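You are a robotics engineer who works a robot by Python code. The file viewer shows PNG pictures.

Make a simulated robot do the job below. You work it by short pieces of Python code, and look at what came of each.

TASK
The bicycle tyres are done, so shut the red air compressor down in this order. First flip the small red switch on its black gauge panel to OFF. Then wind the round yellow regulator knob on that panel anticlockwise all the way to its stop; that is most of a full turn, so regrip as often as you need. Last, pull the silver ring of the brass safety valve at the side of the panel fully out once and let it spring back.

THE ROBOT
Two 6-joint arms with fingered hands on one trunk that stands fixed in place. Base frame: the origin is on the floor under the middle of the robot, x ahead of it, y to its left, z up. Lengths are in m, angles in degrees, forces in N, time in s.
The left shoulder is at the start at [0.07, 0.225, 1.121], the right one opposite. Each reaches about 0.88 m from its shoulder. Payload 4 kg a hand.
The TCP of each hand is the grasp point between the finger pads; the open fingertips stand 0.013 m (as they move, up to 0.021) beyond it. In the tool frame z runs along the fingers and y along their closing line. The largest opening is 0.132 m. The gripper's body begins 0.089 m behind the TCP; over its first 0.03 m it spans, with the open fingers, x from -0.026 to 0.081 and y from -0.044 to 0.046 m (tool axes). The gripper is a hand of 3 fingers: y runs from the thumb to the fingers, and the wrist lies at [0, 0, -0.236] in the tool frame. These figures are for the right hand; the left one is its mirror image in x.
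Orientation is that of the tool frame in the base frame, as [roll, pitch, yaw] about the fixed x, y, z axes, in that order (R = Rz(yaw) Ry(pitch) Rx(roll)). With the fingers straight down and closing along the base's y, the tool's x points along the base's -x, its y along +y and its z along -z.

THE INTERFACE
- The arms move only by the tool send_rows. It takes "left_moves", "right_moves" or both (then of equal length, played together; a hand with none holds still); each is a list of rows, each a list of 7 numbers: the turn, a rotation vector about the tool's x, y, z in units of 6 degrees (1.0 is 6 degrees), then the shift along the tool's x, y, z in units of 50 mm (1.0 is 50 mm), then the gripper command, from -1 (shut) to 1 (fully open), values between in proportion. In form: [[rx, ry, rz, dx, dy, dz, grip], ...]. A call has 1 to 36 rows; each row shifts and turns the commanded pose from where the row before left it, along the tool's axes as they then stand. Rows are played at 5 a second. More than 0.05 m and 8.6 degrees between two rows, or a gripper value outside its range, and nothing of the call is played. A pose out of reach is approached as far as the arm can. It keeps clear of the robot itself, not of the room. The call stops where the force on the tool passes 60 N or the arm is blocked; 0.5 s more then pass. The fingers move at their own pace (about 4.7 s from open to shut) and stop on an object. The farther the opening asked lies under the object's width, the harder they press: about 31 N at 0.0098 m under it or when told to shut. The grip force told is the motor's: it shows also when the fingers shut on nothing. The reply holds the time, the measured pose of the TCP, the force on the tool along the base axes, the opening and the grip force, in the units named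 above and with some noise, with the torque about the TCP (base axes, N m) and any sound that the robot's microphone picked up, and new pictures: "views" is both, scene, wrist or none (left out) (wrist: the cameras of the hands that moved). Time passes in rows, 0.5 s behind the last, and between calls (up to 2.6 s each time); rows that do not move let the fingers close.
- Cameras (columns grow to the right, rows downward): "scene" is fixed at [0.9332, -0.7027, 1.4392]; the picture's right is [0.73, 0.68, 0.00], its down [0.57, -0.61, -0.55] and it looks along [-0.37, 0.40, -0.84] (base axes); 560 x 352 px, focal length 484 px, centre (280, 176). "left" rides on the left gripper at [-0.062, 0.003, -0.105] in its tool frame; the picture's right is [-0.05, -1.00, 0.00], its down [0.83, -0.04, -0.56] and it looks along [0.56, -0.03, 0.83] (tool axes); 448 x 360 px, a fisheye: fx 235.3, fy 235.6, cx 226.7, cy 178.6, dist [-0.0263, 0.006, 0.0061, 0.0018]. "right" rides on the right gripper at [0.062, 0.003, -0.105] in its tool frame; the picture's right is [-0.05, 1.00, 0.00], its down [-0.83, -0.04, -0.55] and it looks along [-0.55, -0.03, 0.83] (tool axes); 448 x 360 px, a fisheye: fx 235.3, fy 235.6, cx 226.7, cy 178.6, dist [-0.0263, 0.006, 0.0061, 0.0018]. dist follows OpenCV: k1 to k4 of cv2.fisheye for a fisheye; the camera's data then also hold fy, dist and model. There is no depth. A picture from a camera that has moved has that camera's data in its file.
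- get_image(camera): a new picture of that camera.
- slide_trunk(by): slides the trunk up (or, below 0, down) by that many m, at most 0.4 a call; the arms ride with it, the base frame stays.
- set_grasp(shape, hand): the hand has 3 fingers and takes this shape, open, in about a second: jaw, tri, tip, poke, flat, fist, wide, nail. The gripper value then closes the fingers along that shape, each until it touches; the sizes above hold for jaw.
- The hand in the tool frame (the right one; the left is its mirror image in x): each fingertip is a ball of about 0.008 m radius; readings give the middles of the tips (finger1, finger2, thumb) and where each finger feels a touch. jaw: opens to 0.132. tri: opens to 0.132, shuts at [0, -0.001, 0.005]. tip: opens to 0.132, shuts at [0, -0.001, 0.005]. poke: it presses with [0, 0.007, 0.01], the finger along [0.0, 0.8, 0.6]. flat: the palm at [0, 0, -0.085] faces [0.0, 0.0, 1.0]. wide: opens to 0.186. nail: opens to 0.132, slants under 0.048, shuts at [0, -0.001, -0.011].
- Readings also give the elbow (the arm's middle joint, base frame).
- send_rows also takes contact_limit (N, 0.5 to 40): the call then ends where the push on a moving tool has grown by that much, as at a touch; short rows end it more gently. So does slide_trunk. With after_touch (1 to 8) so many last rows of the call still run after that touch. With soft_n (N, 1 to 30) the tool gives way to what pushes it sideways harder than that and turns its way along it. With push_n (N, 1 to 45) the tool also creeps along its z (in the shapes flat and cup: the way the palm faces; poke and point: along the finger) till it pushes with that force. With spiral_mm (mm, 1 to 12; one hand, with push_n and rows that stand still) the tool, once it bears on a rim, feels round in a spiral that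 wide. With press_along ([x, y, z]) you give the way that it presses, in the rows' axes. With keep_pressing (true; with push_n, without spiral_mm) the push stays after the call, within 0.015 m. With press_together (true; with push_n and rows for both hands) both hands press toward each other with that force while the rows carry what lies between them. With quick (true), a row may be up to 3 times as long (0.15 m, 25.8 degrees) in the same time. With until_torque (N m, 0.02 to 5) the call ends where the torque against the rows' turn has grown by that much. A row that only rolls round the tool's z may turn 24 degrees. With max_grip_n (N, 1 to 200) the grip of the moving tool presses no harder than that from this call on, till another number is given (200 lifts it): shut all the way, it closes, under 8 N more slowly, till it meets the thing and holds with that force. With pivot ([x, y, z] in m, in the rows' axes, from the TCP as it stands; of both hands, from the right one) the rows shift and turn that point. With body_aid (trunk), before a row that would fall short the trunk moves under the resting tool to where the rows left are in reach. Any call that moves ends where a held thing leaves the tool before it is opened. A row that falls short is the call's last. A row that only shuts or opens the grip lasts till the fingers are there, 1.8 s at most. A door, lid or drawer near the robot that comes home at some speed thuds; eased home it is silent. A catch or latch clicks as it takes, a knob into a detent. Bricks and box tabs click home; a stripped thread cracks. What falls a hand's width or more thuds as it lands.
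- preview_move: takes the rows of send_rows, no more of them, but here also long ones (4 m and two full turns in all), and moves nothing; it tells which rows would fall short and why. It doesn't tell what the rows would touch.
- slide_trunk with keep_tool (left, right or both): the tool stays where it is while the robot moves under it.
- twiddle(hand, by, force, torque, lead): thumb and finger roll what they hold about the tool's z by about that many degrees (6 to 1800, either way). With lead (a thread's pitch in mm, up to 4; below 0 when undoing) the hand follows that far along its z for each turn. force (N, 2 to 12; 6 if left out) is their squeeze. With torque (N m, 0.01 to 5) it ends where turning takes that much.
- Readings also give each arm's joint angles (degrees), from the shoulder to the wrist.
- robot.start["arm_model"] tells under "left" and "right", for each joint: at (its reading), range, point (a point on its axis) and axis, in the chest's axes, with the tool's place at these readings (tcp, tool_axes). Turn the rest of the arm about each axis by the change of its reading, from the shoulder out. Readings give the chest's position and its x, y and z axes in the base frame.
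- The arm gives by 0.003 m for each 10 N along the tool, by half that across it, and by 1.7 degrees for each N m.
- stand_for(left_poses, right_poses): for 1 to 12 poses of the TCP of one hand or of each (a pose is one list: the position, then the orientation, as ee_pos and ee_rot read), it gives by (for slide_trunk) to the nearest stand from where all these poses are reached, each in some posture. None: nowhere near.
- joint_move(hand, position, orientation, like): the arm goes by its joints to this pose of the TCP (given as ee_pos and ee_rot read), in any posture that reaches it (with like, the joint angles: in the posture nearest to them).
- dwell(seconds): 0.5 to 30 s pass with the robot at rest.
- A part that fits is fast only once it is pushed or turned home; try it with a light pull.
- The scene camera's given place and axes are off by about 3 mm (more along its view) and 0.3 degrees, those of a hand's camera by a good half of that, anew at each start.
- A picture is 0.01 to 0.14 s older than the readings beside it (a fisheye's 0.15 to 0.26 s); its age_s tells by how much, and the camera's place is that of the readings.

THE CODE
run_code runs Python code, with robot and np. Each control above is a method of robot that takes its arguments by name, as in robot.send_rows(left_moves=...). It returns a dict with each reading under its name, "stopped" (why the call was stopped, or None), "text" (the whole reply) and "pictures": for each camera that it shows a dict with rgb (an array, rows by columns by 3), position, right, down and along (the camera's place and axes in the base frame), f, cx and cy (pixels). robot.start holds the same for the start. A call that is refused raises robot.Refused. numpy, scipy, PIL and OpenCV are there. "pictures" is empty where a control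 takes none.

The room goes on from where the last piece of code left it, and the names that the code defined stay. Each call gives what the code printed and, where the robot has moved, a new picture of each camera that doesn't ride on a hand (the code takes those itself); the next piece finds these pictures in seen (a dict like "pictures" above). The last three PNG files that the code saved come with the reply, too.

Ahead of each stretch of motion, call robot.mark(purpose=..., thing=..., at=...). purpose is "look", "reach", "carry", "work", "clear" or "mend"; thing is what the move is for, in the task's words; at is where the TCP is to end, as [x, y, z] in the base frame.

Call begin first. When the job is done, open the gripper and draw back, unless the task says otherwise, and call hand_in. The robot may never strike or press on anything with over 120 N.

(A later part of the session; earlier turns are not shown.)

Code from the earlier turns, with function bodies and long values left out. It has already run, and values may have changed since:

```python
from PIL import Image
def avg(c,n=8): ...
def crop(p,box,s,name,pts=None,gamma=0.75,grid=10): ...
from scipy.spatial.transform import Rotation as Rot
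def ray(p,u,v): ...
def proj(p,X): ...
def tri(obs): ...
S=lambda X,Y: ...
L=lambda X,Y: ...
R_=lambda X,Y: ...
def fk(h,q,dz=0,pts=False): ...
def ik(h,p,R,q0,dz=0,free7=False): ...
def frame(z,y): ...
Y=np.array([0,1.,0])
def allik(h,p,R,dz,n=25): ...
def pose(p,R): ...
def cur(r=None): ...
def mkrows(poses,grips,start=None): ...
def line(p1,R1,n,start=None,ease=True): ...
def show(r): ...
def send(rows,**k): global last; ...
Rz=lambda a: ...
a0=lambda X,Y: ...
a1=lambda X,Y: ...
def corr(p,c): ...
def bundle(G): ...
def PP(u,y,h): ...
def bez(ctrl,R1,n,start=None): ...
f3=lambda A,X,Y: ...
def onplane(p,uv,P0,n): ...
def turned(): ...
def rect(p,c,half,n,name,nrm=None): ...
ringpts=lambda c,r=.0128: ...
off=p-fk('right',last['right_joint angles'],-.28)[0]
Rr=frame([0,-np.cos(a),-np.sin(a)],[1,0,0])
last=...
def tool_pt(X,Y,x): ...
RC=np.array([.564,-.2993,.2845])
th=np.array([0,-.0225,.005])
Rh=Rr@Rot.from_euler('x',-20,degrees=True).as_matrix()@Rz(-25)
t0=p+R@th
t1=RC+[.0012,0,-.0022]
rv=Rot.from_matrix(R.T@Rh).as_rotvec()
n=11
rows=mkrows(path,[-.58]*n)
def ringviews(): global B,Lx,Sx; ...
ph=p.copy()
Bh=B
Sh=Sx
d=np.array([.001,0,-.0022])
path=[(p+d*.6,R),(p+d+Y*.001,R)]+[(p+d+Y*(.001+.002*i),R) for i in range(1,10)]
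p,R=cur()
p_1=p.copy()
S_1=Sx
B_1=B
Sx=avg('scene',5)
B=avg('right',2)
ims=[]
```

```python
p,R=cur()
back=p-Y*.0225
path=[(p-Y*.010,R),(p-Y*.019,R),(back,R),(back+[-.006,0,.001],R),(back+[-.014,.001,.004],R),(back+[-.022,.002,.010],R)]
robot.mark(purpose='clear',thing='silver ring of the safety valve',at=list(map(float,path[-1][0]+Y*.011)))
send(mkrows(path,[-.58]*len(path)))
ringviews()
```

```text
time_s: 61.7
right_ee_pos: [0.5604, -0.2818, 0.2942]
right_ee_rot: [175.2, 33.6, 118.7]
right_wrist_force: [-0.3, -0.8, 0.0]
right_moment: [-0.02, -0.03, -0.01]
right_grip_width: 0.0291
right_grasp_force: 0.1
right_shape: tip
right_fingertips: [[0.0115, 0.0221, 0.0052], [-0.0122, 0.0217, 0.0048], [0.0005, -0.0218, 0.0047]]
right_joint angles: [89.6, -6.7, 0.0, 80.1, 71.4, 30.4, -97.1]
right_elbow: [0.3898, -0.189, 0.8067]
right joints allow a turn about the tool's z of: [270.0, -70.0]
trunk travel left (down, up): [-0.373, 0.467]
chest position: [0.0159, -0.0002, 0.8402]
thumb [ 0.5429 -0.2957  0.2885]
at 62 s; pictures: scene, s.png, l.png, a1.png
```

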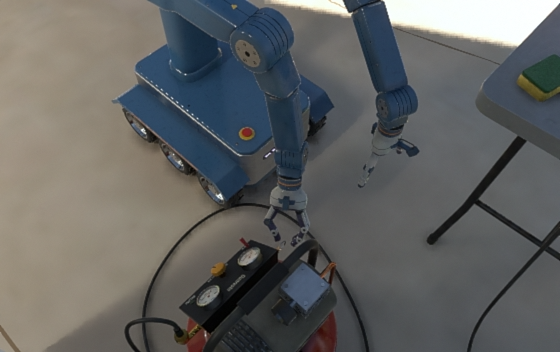

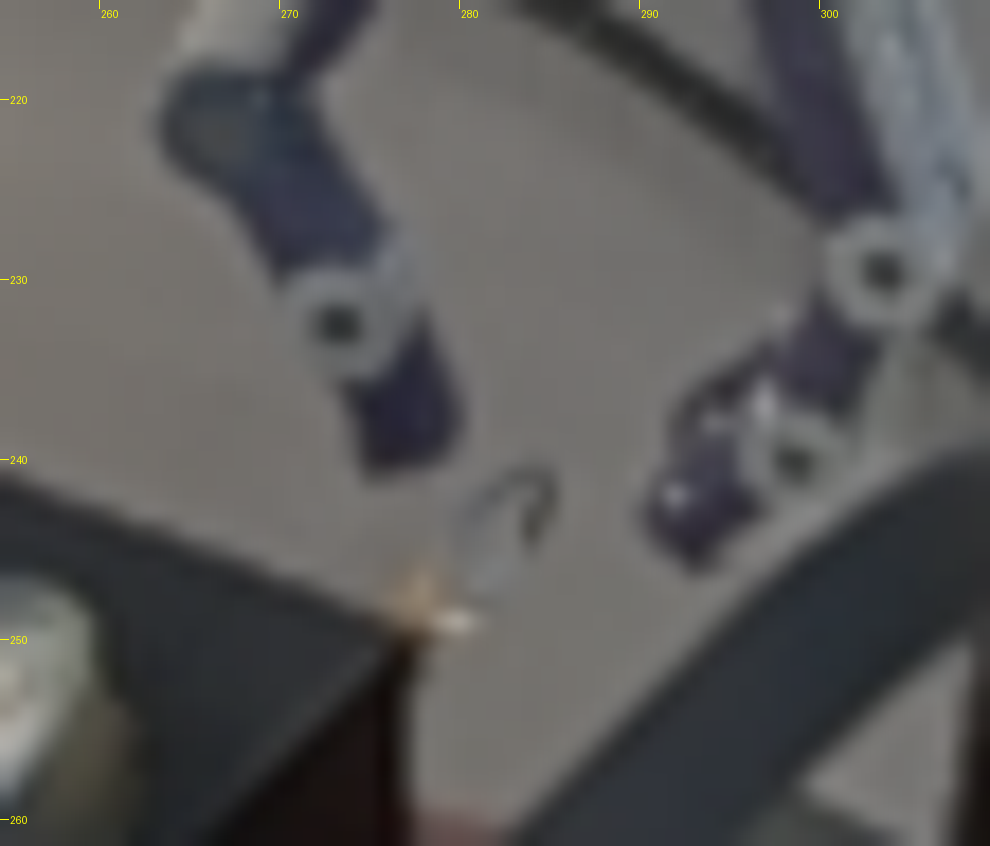

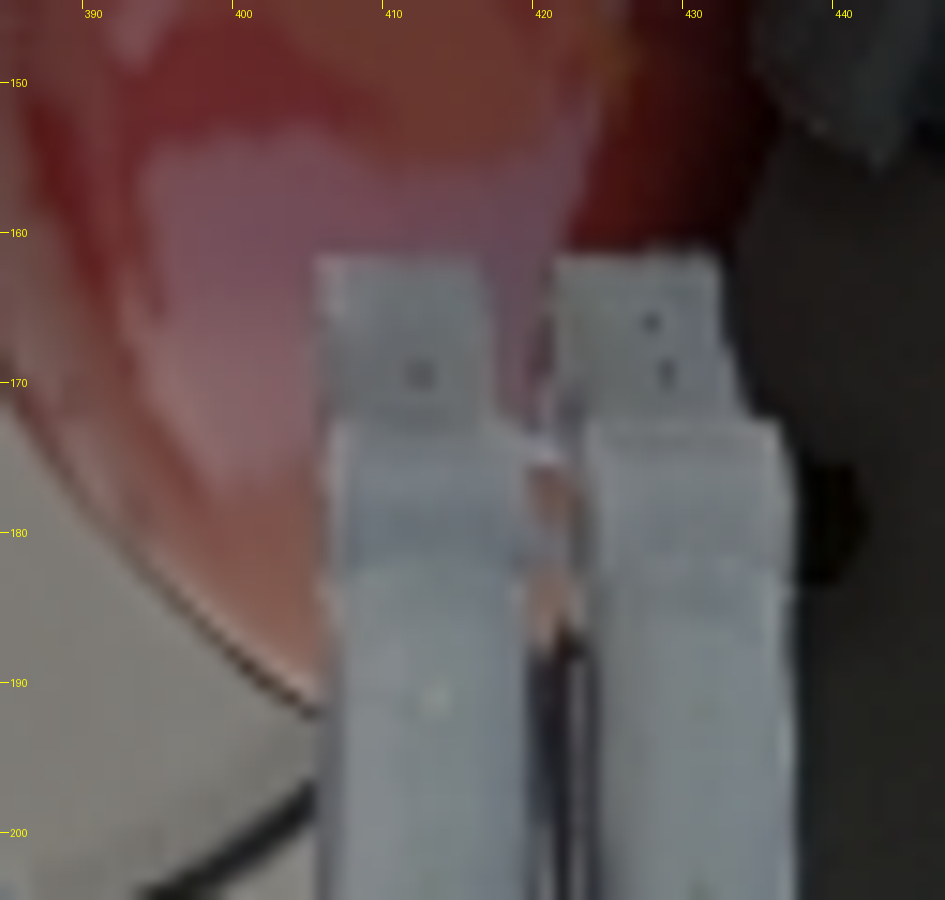

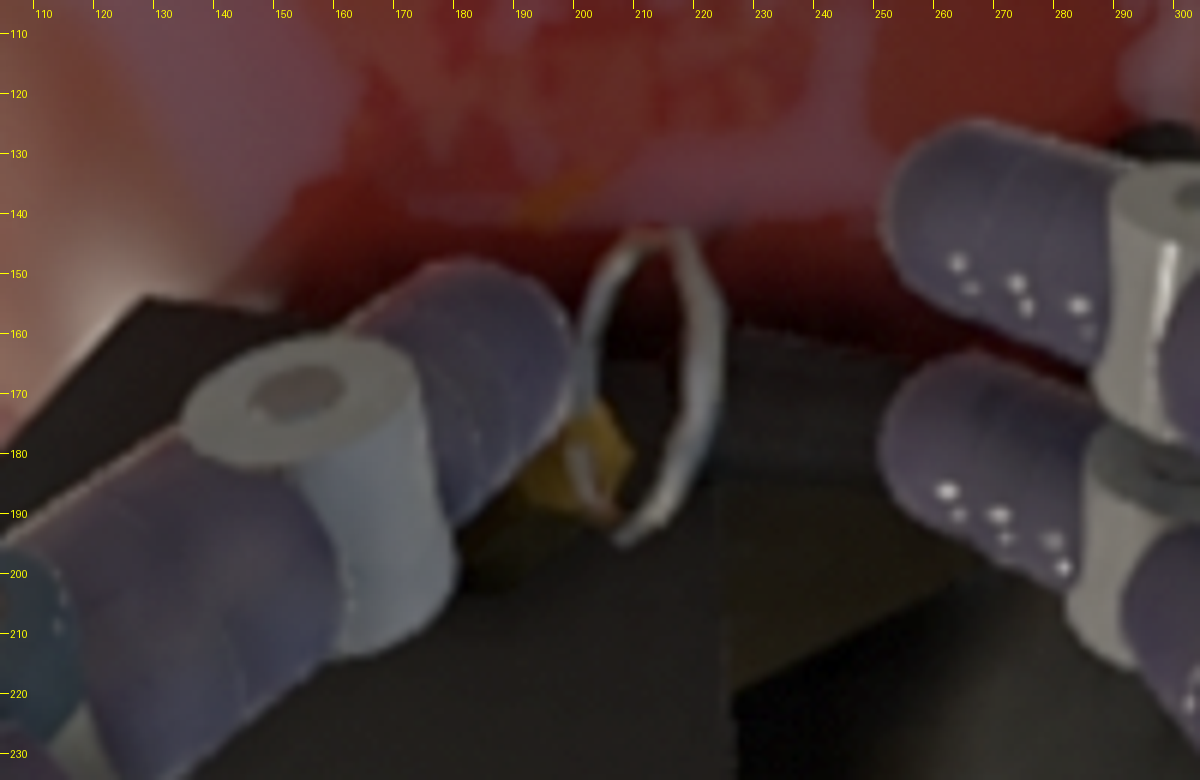

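```python
p,R=cur()
pe=np.array([.475,-.255,.44])
path=bez([p+[0,.02,.08],pe],R,18)
rows=mkrows(path,np.linspace(-.5,1,18))
t=robot.preview_move(right_moves=rows)['text'];print(t)
if t.startswith('every row'):
    robot.mark(purpose='clear',thing='red air compressor',at=list(map(float,pe)))
    send(rows)
    Sx=avg('scene',8);B=avg('right',4)
    crop(Sx,(170,225,310,335),9,'s.png')
    crop(B,(0,0,448,360),3,'a1.png',grid=50)
```

```text
right hand would fall short: row 18 (row 18: the arm would meet the robot's body; short by 0.003 m and 0.0 degrees; the last pose is in reach with the trunk moved by 0.05 m; with body_aid the robot looks for a place from which the rows are in reach)
right fingertips at the last pose, as now bent (base frame): [[0.491, -0.239, 0.431], [0.501, -0.256, 0.444], [0.458, -0.27, 0.435]]
at 62 s; pictures: scene
```

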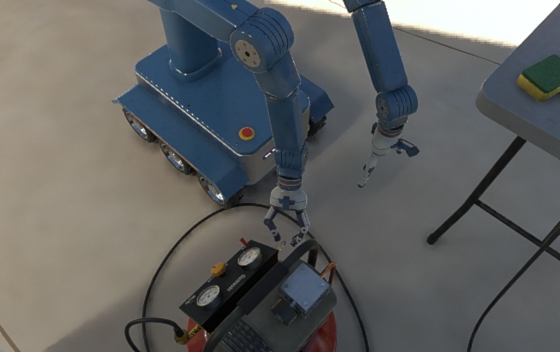

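```python
for pe in [np.array([.51,-.275,.46]),np.array([.52,-.28,.45]),np.array([.52,-.27,.42])]:
    path=bez([p+[0,.015,.08],pe],R,18)
    rows=mkrows(path,np.linspace(-.5,1,18))
    t=robot.preview_move(right_moves=rows)['text'];print(pe,t)
    if t.startswith('every row'): break
if t.startswith('every row'):
    robot.mark(purpose='clear',thing='red air compressor',at=list(map(float,pe)))
    send(rows)
    Sx=avg('scene',8);B=avg('right',4)
    crop(Sx,(170,225,310,335),9,'s.png')
    crop(B,(0,0,448,360),3,'a1.png',grid=50)
```

```text
[ 0.51  -0.275  0.46 ] every row is in reach
right fingertips at the last pose, as now bent (base frame): [[0.526, -0.259, 0.451], [0.536, -0.276, 0.464], [0.493, -0.29, 0.455]]
time_s: 65.6
right_ee_pos: [0.5121, -0.278, 0.4593]
right_ee_rot: [175.2, 33.6, 118.7]
right_wrist_force: [0.3, 0.0, 0.2]
right_moment: [0.0, -0.01, -0.02]
right_grip_width: 0.1309
right_grasp_force: 0.1
right_shape: tip
right_fingertips: [[0.0119, 0.0743, 0.0051], [-0.0122, 0.0735, 0.005], [-0.0001, -0.0744, 0.0046]]
right_joint angles: [120.9, -14.0, 0.0, 115.0, 66.2, 25.9, -84.1]
right_elbow: [0.3546, -0.1465, 0.9752]
right joints allow a turn about the tool's z of: [260.0, -80.0]
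trunk travel left (down, up): [-0.373, 0.467]
chest position: [0.0158, -0.0002, 0.8402]
at 66 s; pictures: scene, s.png, a1.png
```

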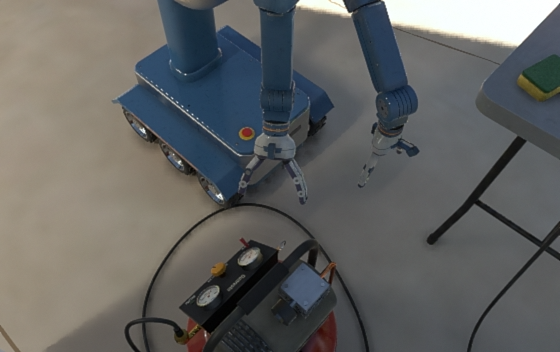

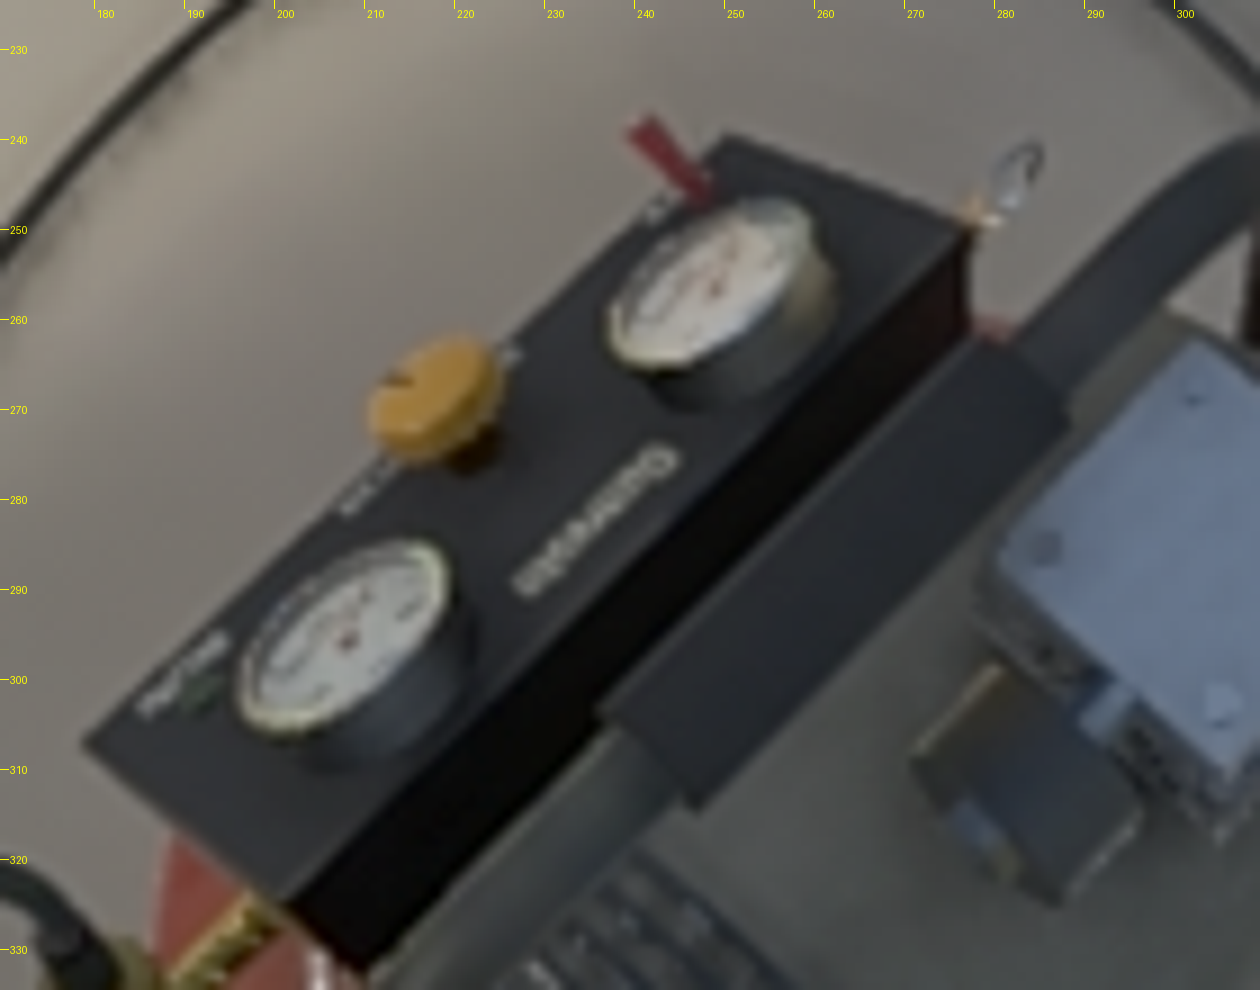

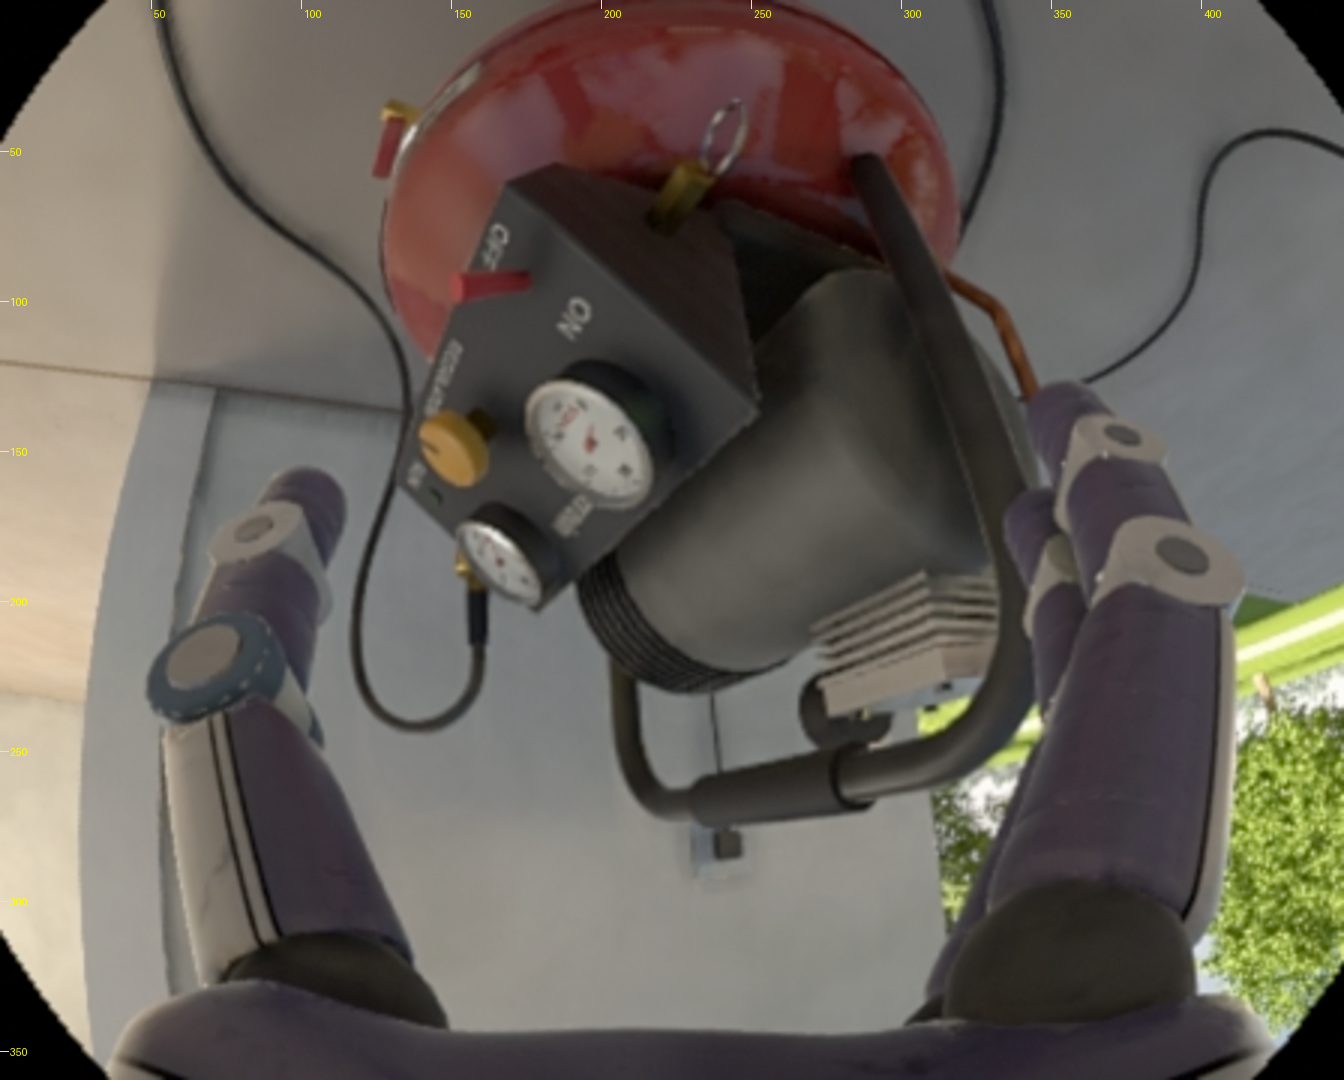

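Request:
hand_in()

```text
Handed in.
```

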